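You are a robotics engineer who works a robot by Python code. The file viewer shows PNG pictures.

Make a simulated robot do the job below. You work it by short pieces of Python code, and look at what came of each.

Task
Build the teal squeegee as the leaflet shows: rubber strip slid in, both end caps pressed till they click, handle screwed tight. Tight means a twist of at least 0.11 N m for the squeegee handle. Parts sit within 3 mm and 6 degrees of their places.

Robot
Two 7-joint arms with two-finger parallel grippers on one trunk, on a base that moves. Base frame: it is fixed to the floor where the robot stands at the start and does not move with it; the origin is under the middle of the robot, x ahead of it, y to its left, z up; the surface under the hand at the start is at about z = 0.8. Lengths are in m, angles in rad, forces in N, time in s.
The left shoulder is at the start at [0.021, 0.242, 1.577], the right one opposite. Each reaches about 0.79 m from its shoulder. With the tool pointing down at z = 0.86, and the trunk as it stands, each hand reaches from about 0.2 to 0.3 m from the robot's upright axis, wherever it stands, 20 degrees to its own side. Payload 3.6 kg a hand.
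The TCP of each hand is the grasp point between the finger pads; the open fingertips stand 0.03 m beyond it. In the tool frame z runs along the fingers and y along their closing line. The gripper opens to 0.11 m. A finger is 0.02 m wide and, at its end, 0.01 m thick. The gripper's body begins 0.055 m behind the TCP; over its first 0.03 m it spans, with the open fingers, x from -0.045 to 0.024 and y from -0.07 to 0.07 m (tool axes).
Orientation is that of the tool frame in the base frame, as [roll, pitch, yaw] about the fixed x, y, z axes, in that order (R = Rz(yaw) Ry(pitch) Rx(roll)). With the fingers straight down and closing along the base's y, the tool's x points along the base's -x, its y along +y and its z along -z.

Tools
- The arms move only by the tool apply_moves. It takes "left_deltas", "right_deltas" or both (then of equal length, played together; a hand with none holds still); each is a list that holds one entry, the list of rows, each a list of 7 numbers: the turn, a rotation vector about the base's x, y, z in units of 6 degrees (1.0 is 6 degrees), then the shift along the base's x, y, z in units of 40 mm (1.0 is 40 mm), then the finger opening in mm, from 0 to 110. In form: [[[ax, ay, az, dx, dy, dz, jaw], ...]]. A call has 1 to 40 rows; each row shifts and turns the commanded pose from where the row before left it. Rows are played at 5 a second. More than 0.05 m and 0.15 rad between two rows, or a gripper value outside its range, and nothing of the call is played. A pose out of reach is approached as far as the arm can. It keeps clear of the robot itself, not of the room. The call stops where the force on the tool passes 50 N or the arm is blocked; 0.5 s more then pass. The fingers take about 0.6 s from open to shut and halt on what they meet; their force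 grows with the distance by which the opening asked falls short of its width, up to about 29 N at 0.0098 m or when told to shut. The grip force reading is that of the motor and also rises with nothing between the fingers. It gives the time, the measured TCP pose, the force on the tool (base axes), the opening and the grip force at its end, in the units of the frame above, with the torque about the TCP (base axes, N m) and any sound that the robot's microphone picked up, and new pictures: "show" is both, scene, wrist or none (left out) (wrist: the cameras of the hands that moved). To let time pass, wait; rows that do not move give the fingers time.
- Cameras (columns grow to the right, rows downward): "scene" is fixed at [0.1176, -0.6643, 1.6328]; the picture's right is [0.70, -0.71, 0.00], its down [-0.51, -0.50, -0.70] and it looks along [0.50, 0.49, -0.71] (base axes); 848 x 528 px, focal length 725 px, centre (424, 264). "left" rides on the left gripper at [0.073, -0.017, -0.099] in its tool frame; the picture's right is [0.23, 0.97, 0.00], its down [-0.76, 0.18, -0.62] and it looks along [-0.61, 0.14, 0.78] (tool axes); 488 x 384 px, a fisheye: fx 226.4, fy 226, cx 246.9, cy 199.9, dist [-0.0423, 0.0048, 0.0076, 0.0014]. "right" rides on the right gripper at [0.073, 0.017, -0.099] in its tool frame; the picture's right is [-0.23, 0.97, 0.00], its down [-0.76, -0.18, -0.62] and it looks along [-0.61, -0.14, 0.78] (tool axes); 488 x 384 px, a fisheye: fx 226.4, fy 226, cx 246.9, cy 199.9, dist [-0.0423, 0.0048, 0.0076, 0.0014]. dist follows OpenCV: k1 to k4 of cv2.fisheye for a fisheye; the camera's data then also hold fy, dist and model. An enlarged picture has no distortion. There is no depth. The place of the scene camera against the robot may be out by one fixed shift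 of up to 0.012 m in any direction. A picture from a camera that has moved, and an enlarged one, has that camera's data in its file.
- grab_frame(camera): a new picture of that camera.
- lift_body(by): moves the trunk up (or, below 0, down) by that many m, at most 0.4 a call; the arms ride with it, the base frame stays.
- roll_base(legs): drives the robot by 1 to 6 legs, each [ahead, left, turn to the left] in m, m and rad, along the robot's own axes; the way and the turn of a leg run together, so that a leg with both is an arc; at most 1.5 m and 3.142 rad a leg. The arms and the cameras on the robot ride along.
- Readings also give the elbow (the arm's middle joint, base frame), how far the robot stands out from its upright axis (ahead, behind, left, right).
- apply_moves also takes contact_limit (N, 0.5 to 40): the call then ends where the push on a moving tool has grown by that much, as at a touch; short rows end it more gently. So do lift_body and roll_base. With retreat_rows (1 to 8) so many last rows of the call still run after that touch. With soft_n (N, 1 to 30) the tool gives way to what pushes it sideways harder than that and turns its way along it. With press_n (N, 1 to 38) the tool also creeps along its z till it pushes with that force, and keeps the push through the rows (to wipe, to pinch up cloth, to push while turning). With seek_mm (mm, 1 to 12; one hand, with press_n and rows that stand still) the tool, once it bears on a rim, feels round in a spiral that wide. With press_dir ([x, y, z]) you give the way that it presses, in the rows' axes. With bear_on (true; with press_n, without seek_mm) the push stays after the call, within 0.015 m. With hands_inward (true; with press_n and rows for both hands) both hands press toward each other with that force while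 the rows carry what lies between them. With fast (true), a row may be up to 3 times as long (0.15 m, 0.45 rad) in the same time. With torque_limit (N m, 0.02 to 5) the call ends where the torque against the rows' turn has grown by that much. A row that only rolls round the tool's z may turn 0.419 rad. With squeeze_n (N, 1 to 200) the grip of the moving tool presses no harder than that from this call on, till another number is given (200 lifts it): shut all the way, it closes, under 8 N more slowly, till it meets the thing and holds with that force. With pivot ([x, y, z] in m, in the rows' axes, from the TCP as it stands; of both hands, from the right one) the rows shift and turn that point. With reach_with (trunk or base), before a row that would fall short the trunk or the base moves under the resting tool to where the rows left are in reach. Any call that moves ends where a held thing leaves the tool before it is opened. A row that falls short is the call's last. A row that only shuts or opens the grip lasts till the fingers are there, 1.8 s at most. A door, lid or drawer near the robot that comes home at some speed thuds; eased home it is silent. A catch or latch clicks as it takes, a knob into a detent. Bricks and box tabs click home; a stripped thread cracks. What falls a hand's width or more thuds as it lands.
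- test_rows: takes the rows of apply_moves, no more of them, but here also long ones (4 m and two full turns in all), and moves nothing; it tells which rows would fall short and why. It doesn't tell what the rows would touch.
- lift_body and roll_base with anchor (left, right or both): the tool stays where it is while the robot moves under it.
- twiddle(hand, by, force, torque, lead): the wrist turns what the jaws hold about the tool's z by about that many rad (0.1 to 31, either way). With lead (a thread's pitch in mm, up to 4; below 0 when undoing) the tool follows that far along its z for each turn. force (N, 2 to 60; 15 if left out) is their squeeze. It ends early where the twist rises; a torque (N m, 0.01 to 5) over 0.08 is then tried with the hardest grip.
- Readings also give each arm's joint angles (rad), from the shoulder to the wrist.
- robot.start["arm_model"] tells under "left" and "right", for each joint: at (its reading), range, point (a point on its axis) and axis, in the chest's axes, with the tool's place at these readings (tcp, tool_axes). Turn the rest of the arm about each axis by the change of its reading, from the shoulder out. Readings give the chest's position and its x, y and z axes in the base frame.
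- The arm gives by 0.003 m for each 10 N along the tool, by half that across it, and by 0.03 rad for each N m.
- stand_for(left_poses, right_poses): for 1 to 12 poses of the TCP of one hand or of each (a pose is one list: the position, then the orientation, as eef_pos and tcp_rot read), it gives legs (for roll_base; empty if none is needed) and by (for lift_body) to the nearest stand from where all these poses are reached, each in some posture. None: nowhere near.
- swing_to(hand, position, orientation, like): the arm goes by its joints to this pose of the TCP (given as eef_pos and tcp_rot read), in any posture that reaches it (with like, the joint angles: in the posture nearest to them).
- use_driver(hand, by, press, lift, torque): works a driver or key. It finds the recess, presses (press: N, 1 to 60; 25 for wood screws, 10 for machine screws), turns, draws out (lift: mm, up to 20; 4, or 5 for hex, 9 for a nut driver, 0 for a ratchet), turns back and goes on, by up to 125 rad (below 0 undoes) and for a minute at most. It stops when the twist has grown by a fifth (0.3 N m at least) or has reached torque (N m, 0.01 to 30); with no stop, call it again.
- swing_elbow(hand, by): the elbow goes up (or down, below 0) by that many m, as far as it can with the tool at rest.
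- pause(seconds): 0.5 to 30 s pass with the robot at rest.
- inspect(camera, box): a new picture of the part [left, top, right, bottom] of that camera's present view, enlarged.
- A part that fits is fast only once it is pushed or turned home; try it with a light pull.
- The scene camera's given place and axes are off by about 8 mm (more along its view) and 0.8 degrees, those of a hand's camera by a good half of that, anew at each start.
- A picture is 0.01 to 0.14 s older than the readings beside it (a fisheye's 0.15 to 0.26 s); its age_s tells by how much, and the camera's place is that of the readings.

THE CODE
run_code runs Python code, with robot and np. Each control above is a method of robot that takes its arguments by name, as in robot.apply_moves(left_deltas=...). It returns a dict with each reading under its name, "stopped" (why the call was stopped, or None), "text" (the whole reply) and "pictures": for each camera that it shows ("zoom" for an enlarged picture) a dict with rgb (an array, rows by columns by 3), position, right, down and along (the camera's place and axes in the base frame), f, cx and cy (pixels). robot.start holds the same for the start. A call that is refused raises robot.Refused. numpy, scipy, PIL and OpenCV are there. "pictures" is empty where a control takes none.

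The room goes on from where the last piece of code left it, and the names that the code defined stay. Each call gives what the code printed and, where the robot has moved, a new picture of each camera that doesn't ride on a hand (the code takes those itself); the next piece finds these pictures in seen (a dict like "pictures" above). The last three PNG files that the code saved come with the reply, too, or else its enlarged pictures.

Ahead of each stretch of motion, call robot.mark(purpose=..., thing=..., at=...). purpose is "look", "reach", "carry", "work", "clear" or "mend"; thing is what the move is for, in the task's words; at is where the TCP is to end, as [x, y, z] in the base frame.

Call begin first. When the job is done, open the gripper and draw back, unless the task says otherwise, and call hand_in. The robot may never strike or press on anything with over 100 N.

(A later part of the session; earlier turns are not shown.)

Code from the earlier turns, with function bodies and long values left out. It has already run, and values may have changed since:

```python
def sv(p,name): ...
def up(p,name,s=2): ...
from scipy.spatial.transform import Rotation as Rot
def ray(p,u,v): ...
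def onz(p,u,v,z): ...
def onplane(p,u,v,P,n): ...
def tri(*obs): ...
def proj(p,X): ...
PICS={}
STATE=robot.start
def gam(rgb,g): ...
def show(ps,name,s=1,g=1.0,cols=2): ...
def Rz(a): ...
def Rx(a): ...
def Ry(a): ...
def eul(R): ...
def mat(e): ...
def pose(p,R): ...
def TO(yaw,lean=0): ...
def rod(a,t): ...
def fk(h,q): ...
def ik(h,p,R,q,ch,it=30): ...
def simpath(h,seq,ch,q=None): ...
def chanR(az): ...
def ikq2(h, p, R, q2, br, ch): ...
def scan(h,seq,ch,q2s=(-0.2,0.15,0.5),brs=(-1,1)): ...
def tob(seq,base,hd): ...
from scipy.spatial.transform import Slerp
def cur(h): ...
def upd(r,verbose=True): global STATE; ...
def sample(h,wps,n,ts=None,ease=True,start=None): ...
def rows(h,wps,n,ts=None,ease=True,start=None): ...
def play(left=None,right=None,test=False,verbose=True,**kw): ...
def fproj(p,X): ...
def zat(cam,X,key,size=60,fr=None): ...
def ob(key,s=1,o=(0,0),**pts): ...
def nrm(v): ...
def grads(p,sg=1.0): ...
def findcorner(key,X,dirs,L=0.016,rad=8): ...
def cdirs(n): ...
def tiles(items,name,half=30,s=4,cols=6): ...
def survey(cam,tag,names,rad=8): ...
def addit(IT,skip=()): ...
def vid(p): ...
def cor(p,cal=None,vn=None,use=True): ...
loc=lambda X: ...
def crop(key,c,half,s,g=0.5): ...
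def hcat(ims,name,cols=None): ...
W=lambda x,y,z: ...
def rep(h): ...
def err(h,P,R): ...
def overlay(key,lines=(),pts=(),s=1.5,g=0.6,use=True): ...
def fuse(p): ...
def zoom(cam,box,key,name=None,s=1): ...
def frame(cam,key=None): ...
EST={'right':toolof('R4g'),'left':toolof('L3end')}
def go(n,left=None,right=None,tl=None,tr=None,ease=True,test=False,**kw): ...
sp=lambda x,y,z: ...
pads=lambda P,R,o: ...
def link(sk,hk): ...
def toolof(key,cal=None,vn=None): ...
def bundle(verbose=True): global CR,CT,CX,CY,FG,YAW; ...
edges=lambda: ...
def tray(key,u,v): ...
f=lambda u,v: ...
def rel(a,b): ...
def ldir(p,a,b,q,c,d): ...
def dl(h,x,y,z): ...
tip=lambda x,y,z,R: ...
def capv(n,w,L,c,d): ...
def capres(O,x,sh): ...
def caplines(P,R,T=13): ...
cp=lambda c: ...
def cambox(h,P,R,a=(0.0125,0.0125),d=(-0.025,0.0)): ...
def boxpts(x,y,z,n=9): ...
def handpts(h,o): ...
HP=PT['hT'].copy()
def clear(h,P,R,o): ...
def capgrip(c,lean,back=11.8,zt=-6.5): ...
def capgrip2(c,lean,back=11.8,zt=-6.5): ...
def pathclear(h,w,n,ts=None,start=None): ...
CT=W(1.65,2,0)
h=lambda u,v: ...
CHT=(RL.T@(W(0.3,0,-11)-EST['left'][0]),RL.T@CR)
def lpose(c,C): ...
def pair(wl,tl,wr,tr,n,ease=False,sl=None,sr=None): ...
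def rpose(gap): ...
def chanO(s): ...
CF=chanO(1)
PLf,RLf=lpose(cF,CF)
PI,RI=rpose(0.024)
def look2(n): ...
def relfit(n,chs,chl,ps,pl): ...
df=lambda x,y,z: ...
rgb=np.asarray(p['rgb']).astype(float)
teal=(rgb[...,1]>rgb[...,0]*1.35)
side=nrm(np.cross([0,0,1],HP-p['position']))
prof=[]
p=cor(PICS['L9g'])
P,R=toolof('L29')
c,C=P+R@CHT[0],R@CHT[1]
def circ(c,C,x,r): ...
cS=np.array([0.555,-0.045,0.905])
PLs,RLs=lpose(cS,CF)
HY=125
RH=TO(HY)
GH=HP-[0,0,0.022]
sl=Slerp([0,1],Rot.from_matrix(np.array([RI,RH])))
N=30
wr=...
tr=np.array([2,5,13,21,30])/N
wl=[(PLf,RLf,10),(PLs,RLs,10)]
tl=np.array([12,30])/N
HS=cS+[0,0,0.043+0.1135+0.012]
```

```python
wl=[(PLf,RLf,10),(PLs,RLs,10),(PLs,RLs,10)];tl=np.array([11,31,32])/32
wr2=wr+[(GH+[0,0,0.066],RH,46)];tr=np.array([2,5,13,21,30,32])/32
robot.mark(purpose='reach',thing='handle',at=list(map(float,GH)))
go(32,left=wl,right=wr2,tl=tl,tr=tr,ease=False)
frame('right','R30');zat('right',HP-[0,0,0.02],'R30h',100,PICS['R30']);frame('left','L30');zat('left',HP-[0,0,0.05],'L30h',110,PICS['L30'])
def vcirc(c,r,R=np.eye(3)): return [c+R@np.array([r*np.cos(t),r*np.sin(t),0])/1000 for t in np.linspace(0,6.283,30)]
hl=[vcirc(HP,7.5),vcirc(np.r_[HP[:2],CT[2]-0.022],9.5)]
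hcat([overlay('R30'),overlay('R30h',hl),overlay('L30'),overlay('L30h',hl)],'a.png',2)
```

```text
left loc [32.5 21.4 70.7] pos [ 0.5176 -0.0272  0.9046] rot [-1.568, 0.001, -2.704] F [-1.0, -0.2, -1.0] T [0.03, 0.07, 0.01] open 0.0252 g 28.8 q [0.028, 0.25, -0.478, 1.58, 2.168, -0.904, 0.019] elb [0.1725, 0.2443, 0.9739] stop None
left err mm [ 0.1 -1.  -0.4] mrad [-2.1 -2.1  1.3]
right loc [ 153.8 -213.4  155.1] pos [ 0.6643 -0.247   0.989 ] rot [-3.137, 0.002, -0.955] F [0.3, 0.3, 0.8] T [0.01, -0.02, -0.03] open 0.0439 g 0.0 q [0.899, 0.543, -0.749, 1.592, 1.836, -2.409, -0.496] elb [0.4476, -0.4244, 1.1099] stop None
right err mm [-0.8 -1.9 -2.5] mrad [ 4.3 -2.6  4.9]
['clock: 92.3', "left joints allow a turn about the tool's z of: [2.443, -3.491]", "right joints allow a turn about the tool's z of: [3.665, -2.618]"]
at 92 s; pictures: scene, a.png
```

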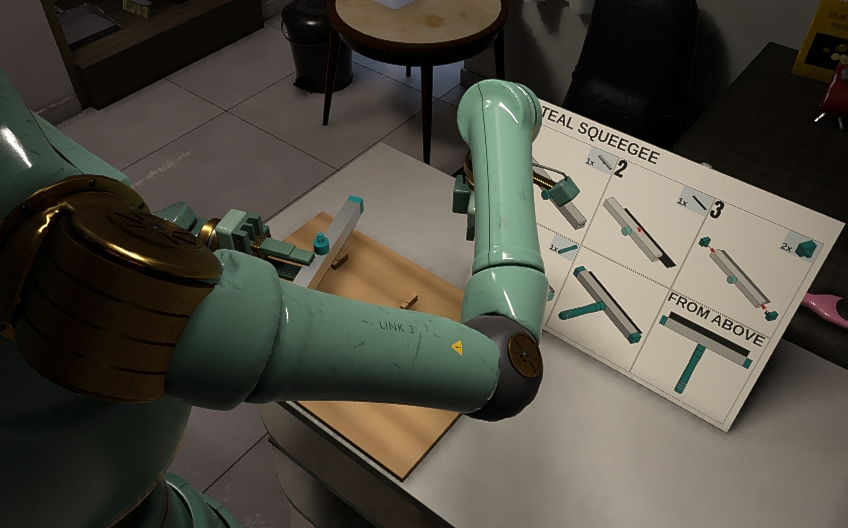

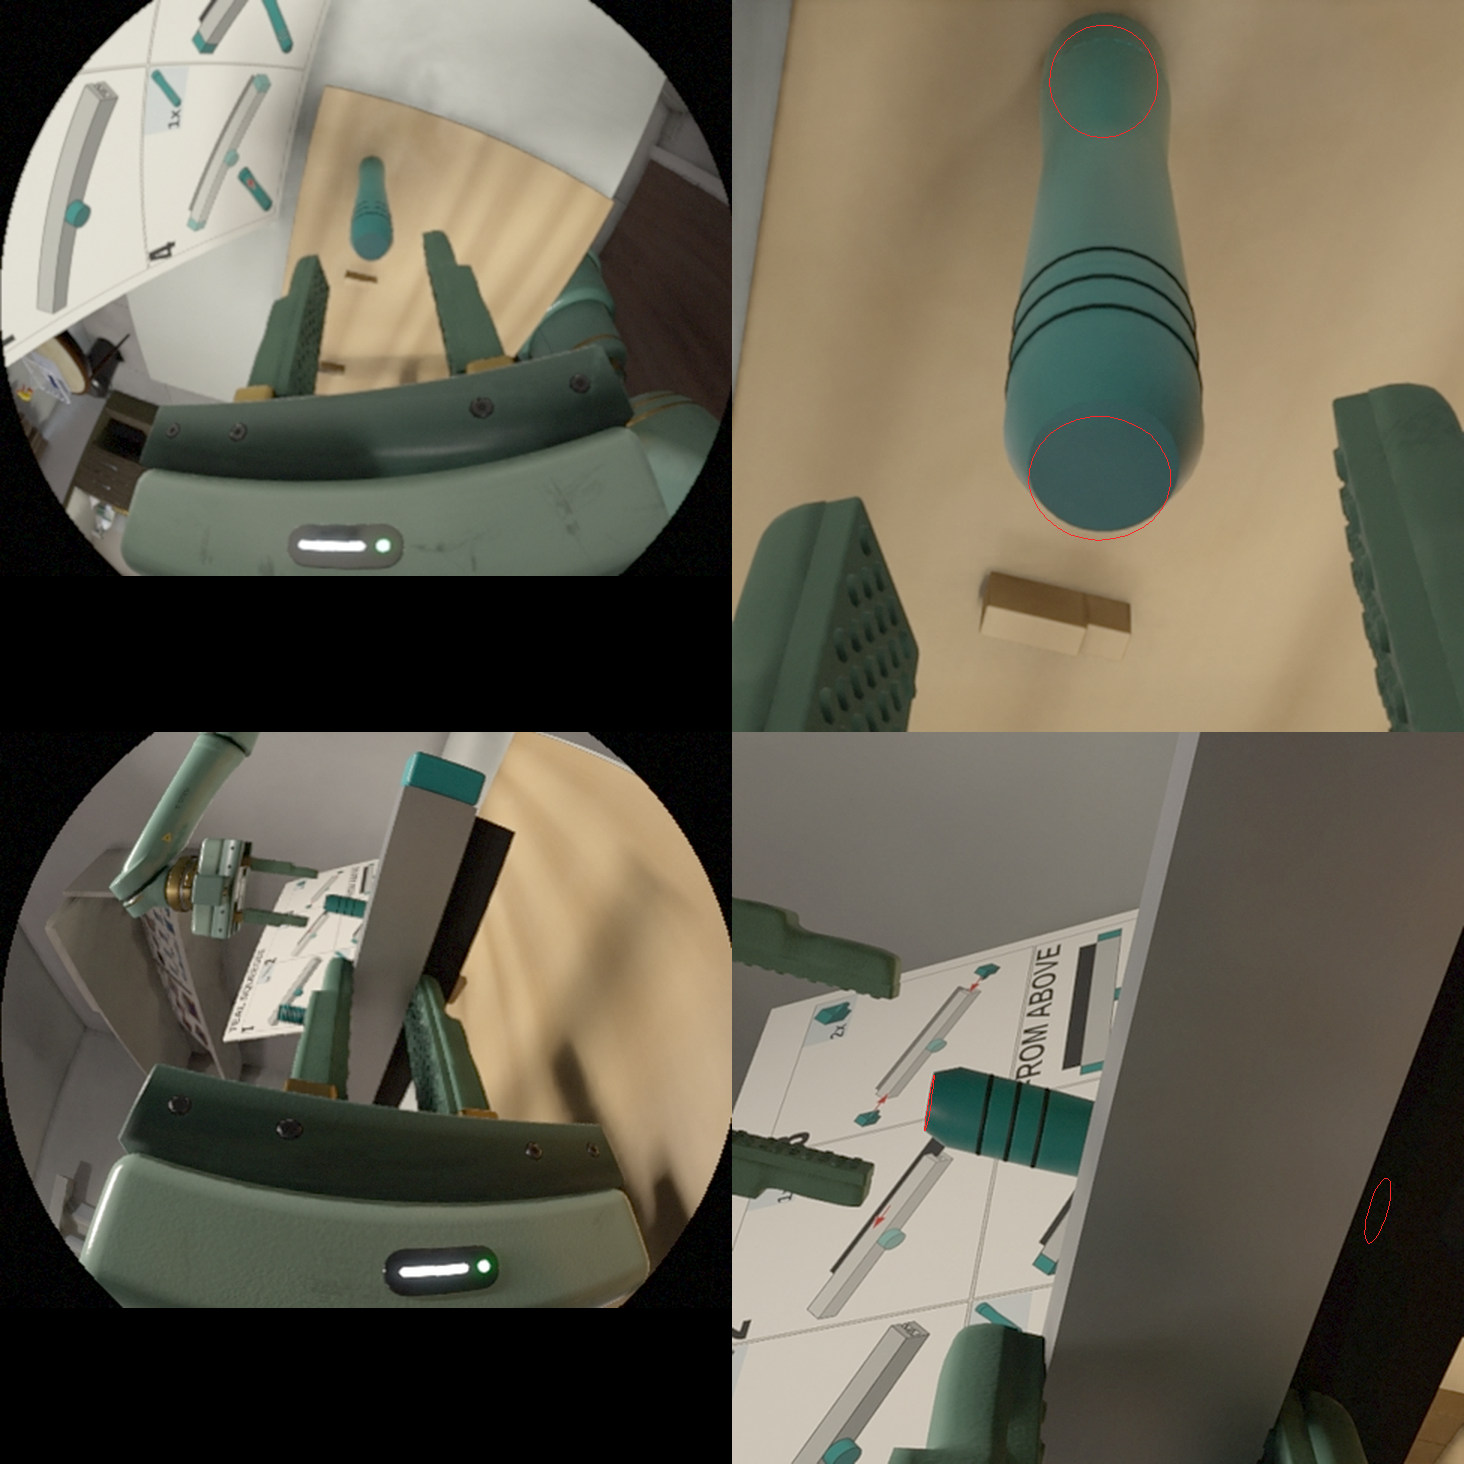

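```python
P,R=toolof('R30');p=cor(PICS['R30h']);dz=(EST['right'][0][2]-P[2])/2
top=onz(p,(1104-732)/1.5,465/1.5,HP[2]-dz);bot=onz(p,(1103.5-732)/1.5,74/1.5,CT[2]-0.022-dz);print(top-P,bot-P,Rot.from_matrix(R@RH.T).as_rotvec())
EST['right']=(HP-(top-P),Rot.from_matrix(np.array([R,RH])).mean().as_matrix())
go(8,right=[(GH+[0,0,0.05],RH,40),(GH,RH,33)])
frame('right','R31');zat('right',HP-[0,0,0.025],'R31h',150,PICS['R31']);frame('left','L31');zat('left',HP-[0,0,0.0],'L31h',70,PICS['L31'])
hl=[vcirc(HP,7.8),vcirc(np.r_[HP[:2],CT[2]-0.022],10.5)]
overlay('R31h',hl,s=2).save('a.png');overlay('L31h',s=2).save('b.png')
```

```text
[ 0.001   0.0003 -0.0433] [ 0.0014  0.0007 -0.1789] [ 0.0033 -0.0013  0.0064]
right loc [ 154.8 -211.3   93. ] pos [ 0.6651 -0.2448  0.9269] rot [-3.141, 0.005, -0.962] F [-0.1, 0.3, -0.3] T [0.01, -0.01, -0.02] open 0.0344 g 0.0 q [0.771, 0.469, -0.688, 1.491, 1.573, -2.246, -0.698] elb [0.4318, -0.4086, 1.0744] stop None
right err mm [-0.   0.3  1.4] mrad [ 4.4  2.4 -2.1]
['clock: 94.9', "right joints allow a turn about the tool's z of: [3.665, -2.269]"]
at 95 s; pictures: scene, a.png, b.png
```

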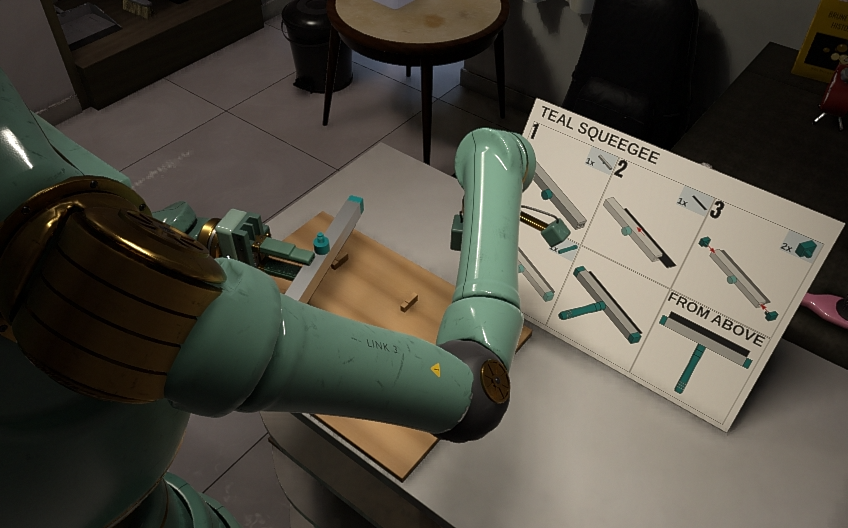

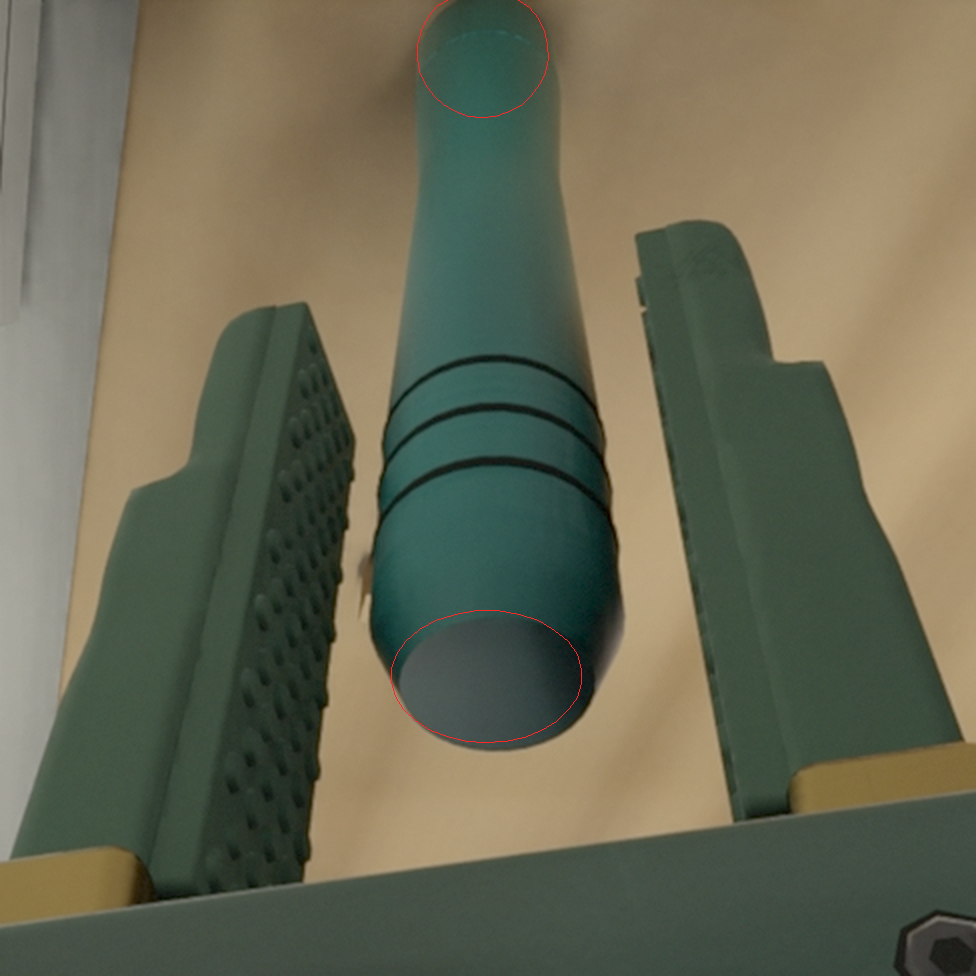

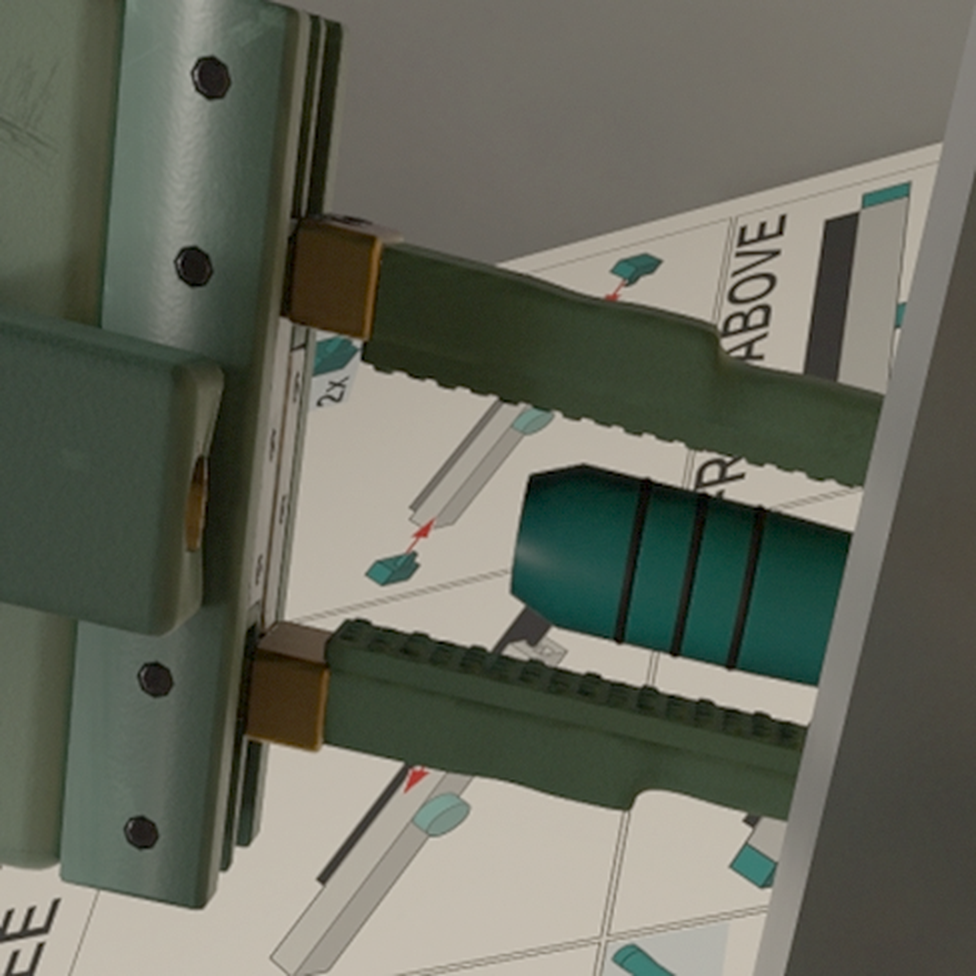

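```python
o,d=tray('R31h',496/2,681/2);t=o+d*(-0.0215-o[2])/d[2];print('top in tool',t*1000)
G=GH+RH@[np.clip(t[0],-.002,.002),np.clip(t[1],-.002,.002),0]
go(4,right=[(G,RH,27),(G,RH,8),(G,RH,8)],tr=[0.5,0.75,1],ease=False)
frame('right','R32');zat('right',HP-[0,0,0.035],'R32h',160,PICS['R32'])
P,R=toolof('R32')
hlines=lambda P,R:[vcirc(P+R@[0,0,-0.0215],7.8,R),vcirc(P+R@[0,0,0.114],10.5,R)]
overlay('R32h',hlines(P,R),s=2).save('a.png')
```

```text
top in tool [  0.6187   0.6165 -21.5   ]
right loc [ 155.5 -214.    92. ] pos [ 0.6661 -0.2474  0.9259] rot [-3.14, 0.001, -0.964] F [0.3, 1.1, 1.3] T [0.07, -0.03, 0.02] open 0.0206 g 28.7 q [0.77, 0.475, -0.686, 1.494, 1.571, -2.243, -0.702] elb [0.427, -0.4083, 1.0762] stop None
right err mm [ 1.1 -1.4  0.4] mrad [ 1.7 -0.7 -4.1]
['clock: 96.5', "right joints allow a turn about the tool's z of: [3.665, -2.269]"]
at 96 s; pictures: scene, a.png
```

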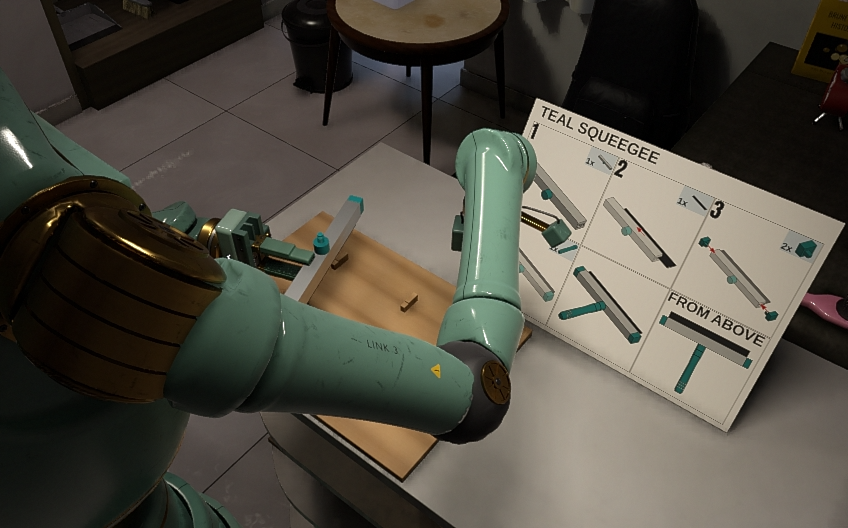

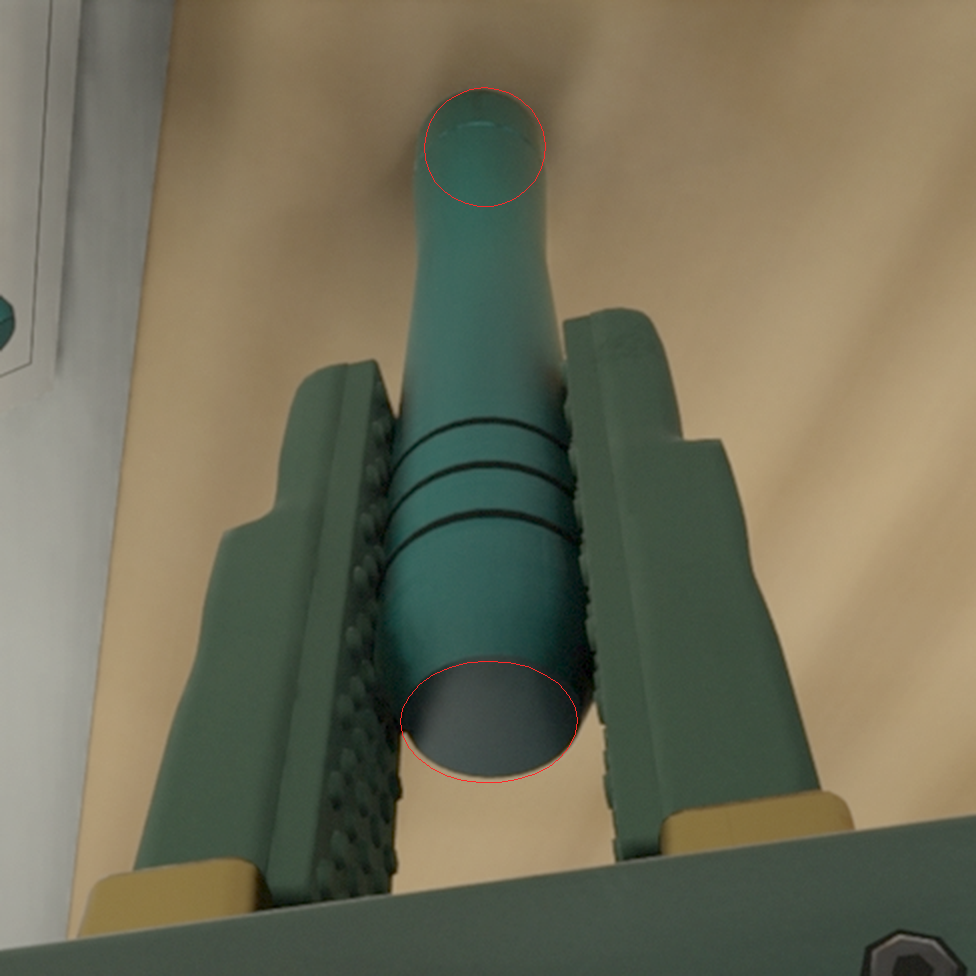

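```python
HS=cS+[0,0,0.043+0.114]
w=[(G+[-0.003,0.005,0.035],TO(HY+8),8),(G*0.5+HS*0.5+[0,0,0.06],TO(HY+65),8),(HS+[0.012,-0.022,0.024],TO(238),8),(HS+[0,0,0.02],TO(255),8)]
r=go(22,right=w,test=True)
if 'every row is in reach' in r['text']:
    robot.mark(purpose='carry',thing='handle',at=list(map(float,HS)))
    go(22,right=w);rep('left');print(STATE['chest position'])
def look3(n,ov=True):
    P,R=toolof(frame('left','L%d'%n) and 'L%d'%n);c,C=P+R@CHT[0],R@CHT[1];E=c+C@[-0.045,0,0]
    frame('right','R%d'%n);zat('right',E,'R%de'%n,60,PICS['R%d'%n]);zat('left',E+[0,0,0.008],'L%de'%n,90,PICS['L%d'%n]);zat('scene',E,'S%de'%n,50)
    Q,S=toolof('R%d'%n);L=[circ(c,C,-29,11),circ(c,C,-43,4)]+hlines(Q,S)[1:] if ov else []
    hcat([overlay('R%de'%n,L),overlay('L%de'%n,L)],'a.png');overlay('S%de'%n,s=1.2).save('b.png')
look3(33)
```

```text
right_deltas max step 0.019115230341315025 0.11695505296869244
every row is in reach
right loc [ 70.3  -1.8 248.7] pos [ 0.5578 -0.046   1.0826] rot [3.139, 0.004, 1.307] F [-0.9, 0.0, -0.5] T [0.0, -0.01, 0.02] open 0.0206 g 29.3 q [1.318, 0.236, -1.22, 1.765, 2.217, -2.417, -1.997] elb [0.515, -0.32, 1.1922] stop None
right err mm [ 2.8 -1.   0.6] mrad [-4.5 -1.5 -2. ]
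['clock: 101.3', "right joints allow a turn about the tool's z of: [6.109, -1.222]"]
left loc [32.8 21.6 70.8] pos [ 0.5179 -0.027   0.9047] rot [-1.568, 0.001, -2.704] F [0.0, -0.2, -2.0] T [0.04, 0.06, -0.06] open 0.0252 g 28.9 q [0.03, 0.25, -0.478, 1.578, 2.169, -0.904, 0.019] elb [0.1723, 0.241, 0.972] stop None
[0.1729, -0.0656, 1.2833]
at 101 s; pictures: scene, a.png, b.png
```

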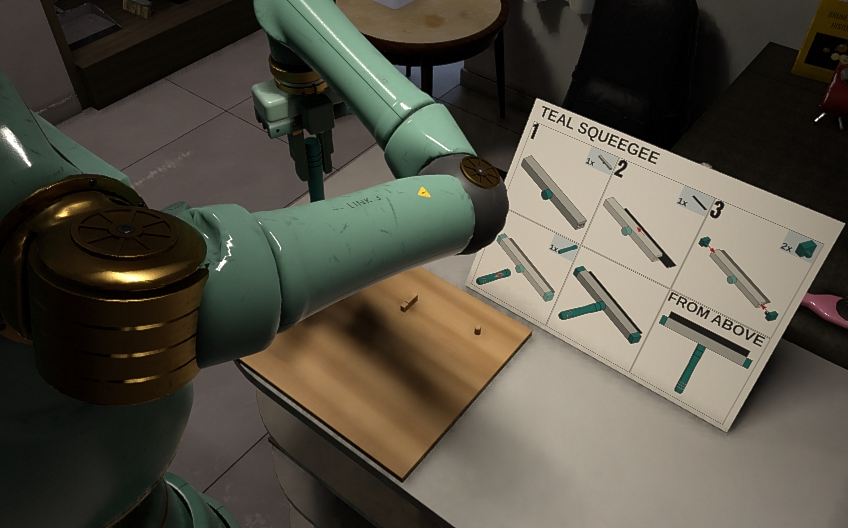

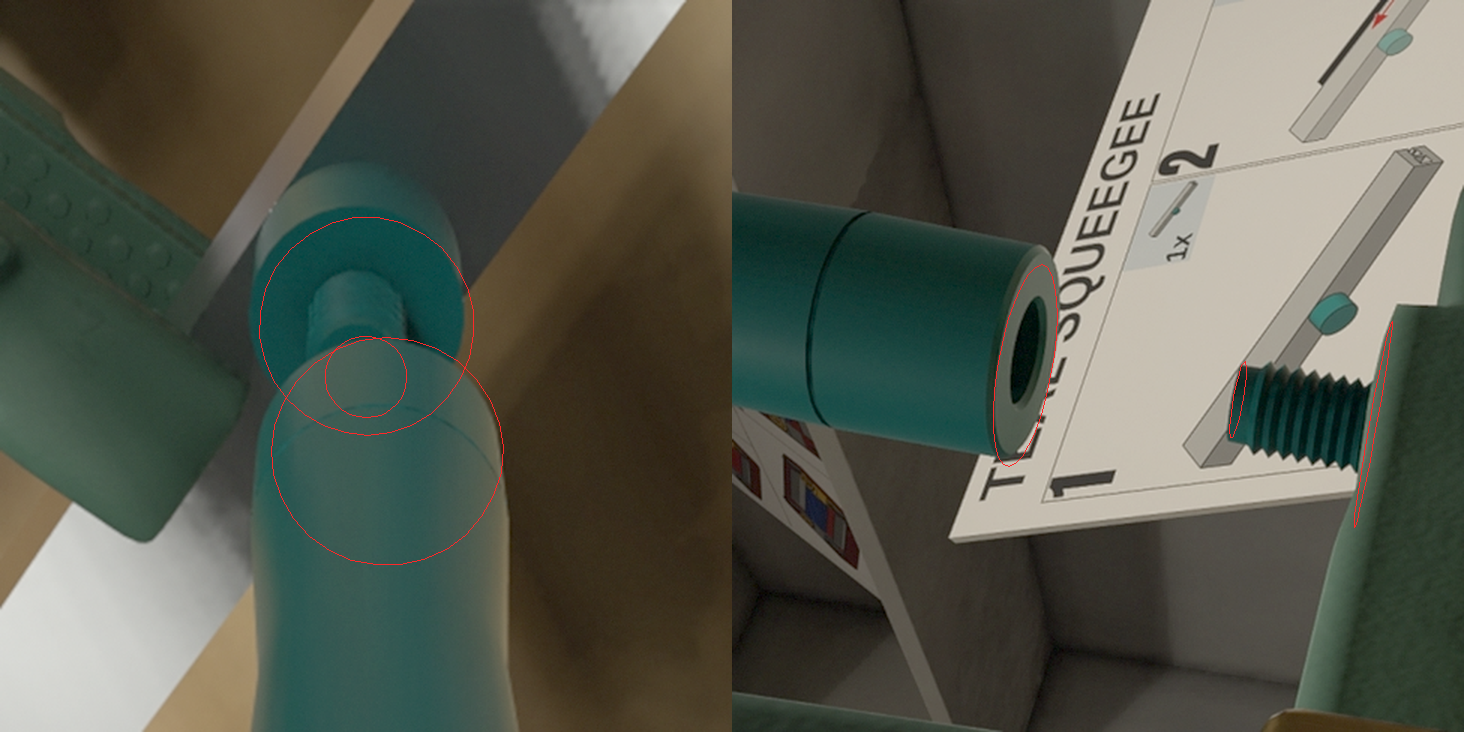

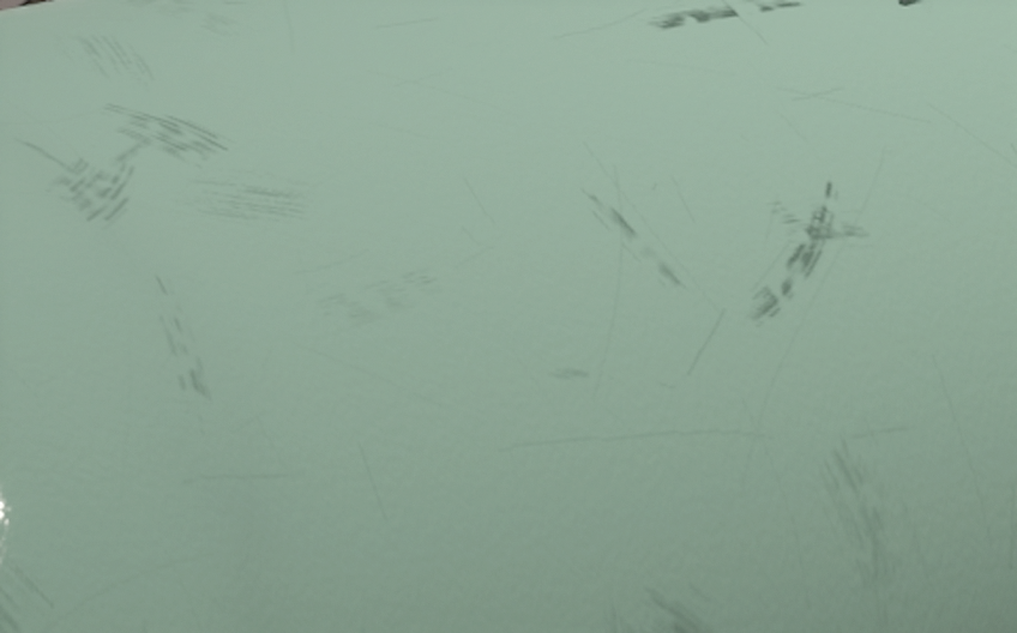

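```python
l=cor(PICS['L33e']);r=cor(PICS['R33e']);h=lambda u,v:((u-732)/1.5,v/1.5);f=lambda u,v:(u/1.5,v/1.5)
A,e1=tri((l,*h(1238,402)),(r,*f(357,365)));B,e2=tri((l,*h(1027,350)),(r,*f(380,453)));print(A,e1,B,e2,(B-A)*1000)
Q,S=toolof('R33');o,d=tray('R33e',*f(380,453));bt=o+d*(0.114-o[2])/d[2];print('bottom in tool',bt*1000)
SY=312;bt[:2]*=0.8
B0=EST['right'][0]+EST['right'][1]@bt;STUD=B0-(B-A)
tgt=STUD+[0,0,0.003]-TO(SY)@bt
r=go(9,right=[(tgt,TO(SY),8)],test=True)
if 'every row is in reach' in r['text']:
    go(9,right=[(tgt,TO(SY),8)]);look3(34)
```

```text
[ 0.5543 -0.0444  0.9468] [0.4, 0.4] [ 0.5557 -0.0462  0.9684] [0.9, 0.9] [ 1.4456 -1.8195 21.6047]
bottom in tool [  0.3426  -0.5907 114.    ]
right_deltas max step 0.002936471806352861 0.15544338650574502
every row is in reach
Traceback (most recent call last):
  File "code71", line 10, in <module>
    go(9,right=[(tgt,TO(SY),8)]);look3(34)
    ~~^^^^^^^^^^^^^^^^^^^^^^^^^^
  File "code25", line 7, in go
    r=play(**a,test=test,verbose=False,**kw)
  File "code13", line 34, in play
    r=robot.apply_moves(**a,**kw)
Refused: row 4 steps farther than a row can; nothing moved
at 101 s; pictures: scene
```

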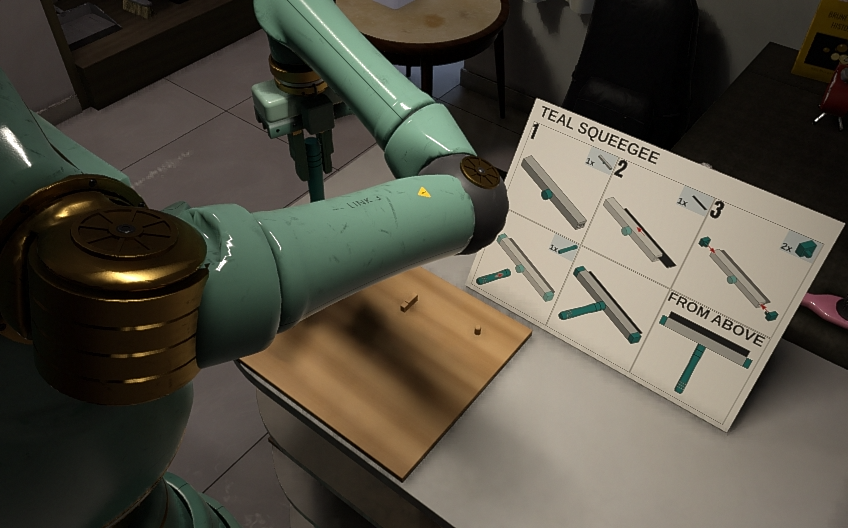

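```python
SY=305;tgt=STUD+[0,0,0.003]-TO(SY)@bt
go(10,right=[(tgt,TO(SY),8)]);look3(34)
```

```text
right loc [ 68.7   1.  231.2] pos [ 0.5559 -0.0434  1.0651] rot [-3.139, -0.002, 2.18] F [1.0, 0.6, -0.4] T [0.03, 0.02, 0.03] open 0.0206 g 29.3 q [1.189, 0.194, -1.124, 1.756, 2.213, -2.583, -2.791] elb [0.5042, -0.3103, 1.1562] stop None
right err mm [ 2.2 -0.7  1.7] mrad [ 0.2  3.3 -1.7]
['clock: 103.5', "right joints allow a turn about the tool's z of: [6.283, -0.349]"]
at 104 s; pictures: scene, a.png, b.png
```

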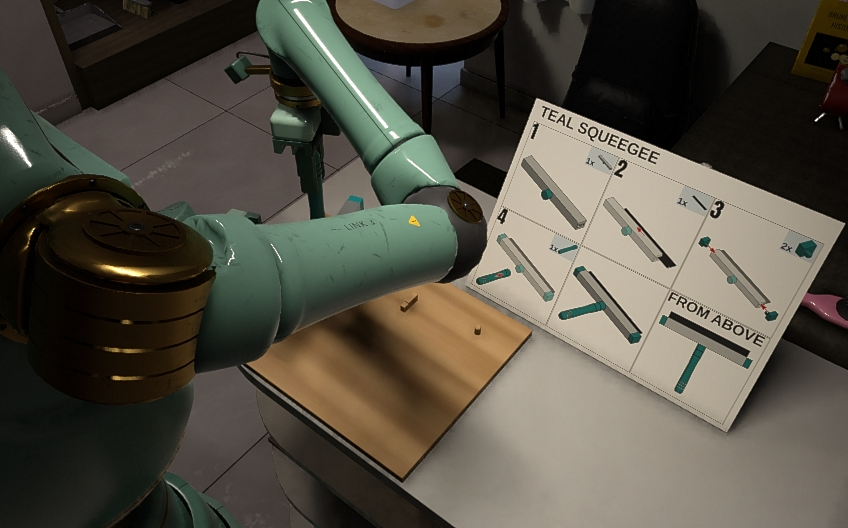

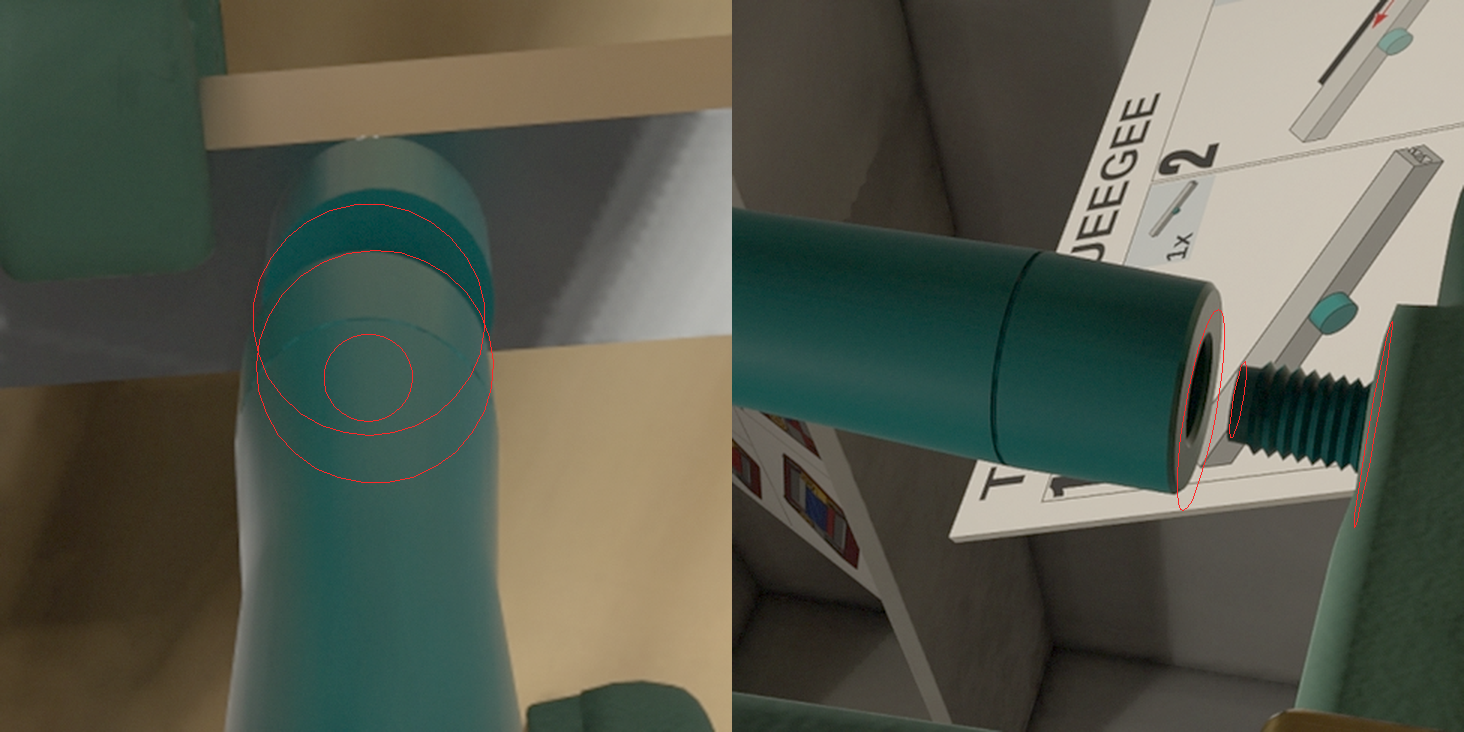

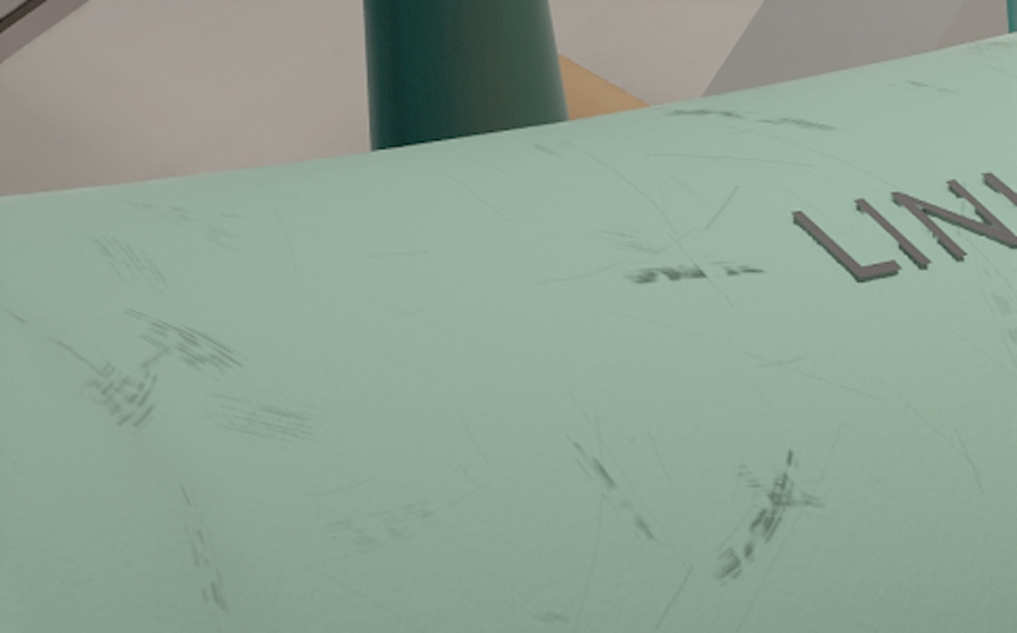

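```python
RS=TO(SY);a=df(2,-0.9,-0.3);b=df(17,-0.9,-0.3)
robot.mark(purpose='work',thing='handle',at=list(map(float,b)))
go(14,right=[(a,RS,8),(b,RS,8)],tr=[2/14,1],ease=False,contact_limit=3.5);rep('left');look3(35,False)
```

```text
right loc [ 68.9   1.  222.2] pos [ 0.5561 -0.0434  1.0561] rot [-3.137, -0.004, 2.18] F [-0.6, 0.0, -0.9] T [0.06, 0.07, 0.0] open 0.0206 g 29.5 q [1.162, 0.192, -1.117, 1.751, 2.185, -2.581, -2.81] elb [0.4979, -0.3113, 1.1468] stop stopped in row 10 (right hand): the force on the tool changed by as much as was asked; the commanded pose now lies on the row's line, as far along as the tool got
right err mm [ 1.4 -0.8  9.7] mrad [ 0.6  6.1 -1.7]
['clock: 106.1', "right joints allow a turn about the tool's z of: [6.283, -0.349]", "stopped in row 10 (right hand): the force on the tool changed by as much as was asked; the commanded pose now lies on the row's line, as far along as the tool got"]
left loc [32.3 23.2 68.8] pos [ 0.5172 -0.0254  0.9027] rot [-1.569, -0.003, -2.705] F [1.4, -0.4, -1.0] T [0.01, 0.11, 0.0] open 0.0252 g 29.5 q [0.03, 0.251, -0.48, 1.578, 2.168, -0.902, 0.024] elb [0.1723, 0.241, 0.972] stop stopped in row 10 (right hand): the force on the tool changed by as much as was asked; the commanded pose now lies on the row's line, as far along as the tool got
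at 106 s; pictures: scene, a.png, b.png
```

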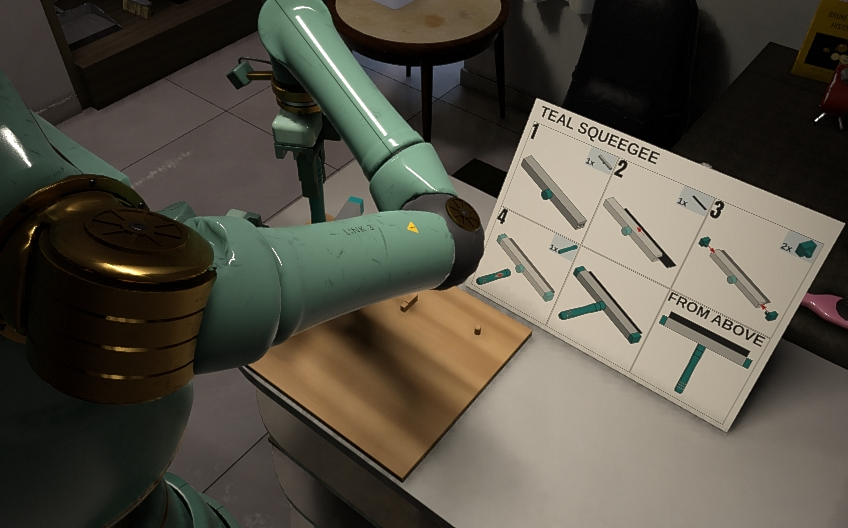

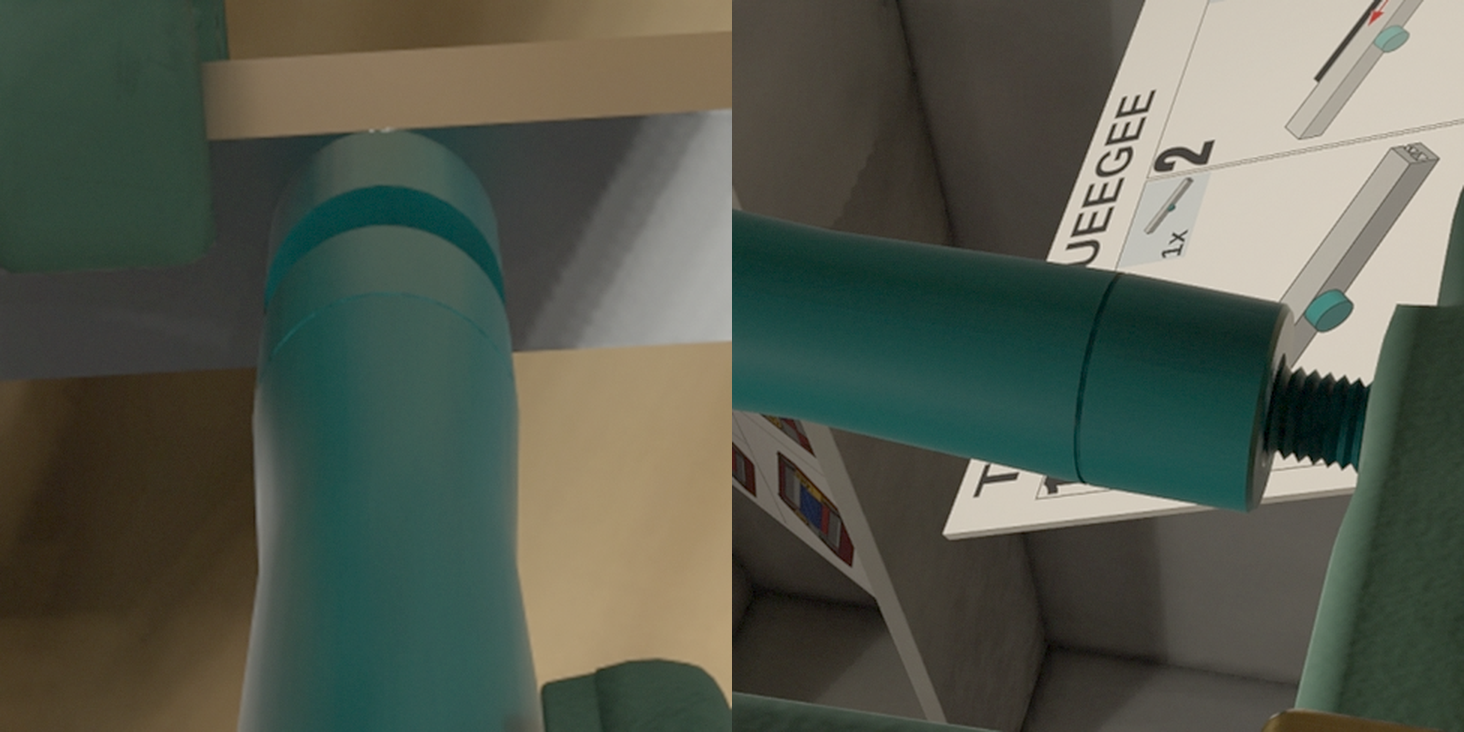

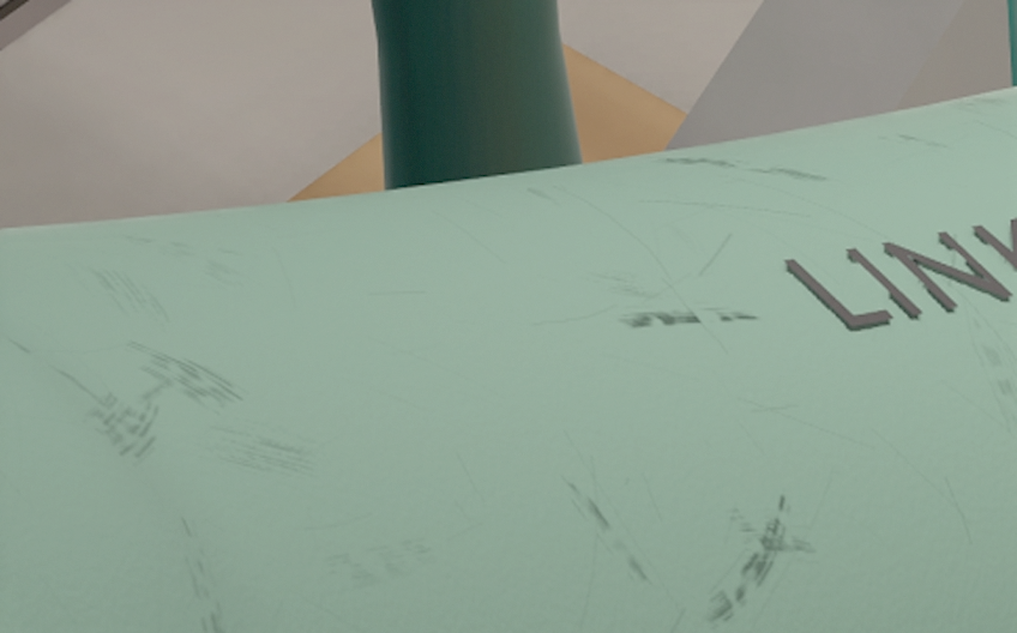

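```python
def extra(r): print([l for l in r['text'].split('\n') if not l.startswith(('left_','right_','trunk','robot x','stands','chest'))])
def rollrows(ang,n,jaw): return [[0,0,float(-ang/n/np.radians(6)),0,0,0,float(jaw)] for _ in range(n)]
try:
    r=play(right=rollrows(5.6,18,8),verbose=False,press_n=3,torque_limit=0.15);rep('right');rep('left');extra(r);look3(36,False)
except robot.Refused as e: print('refused',e)
```

```text
right loc [ 68.6   1.  221. ] pos [ 0.5558 -0.0434  1.0549] rot [-3.14, -0.006, 2.86] F [0.3, -1.2, 2.0] T [-0.08, 0.07, 0.04] open 0.0206 g 28.6 q [1.96, 0.182, -2.051, 1.751, 2.203, -1.318, 2.183] elb [0.5187, -0.3042, 1.3636] stop None
left loc [32.5 23.1 68.7] pos [ 0.5174 -0.0255  0.9026] rot [-1.573, -0.005, -2.701] F [0.9, 1.6, -3.3] T [0.01, 0.14, 0.01] open 0.0252 g 29.1 q [0.03, 0.253, -0.482, 1.58, 2.164, -0.899, 0.03] elb [0.1723, 0.241, 0.972] stop None
['clock: 110.4', "right joints allow a turn about the tool's z of: [1.396, -5.934]"]
at 110 s; pictures: scene, a.png, b.png
```

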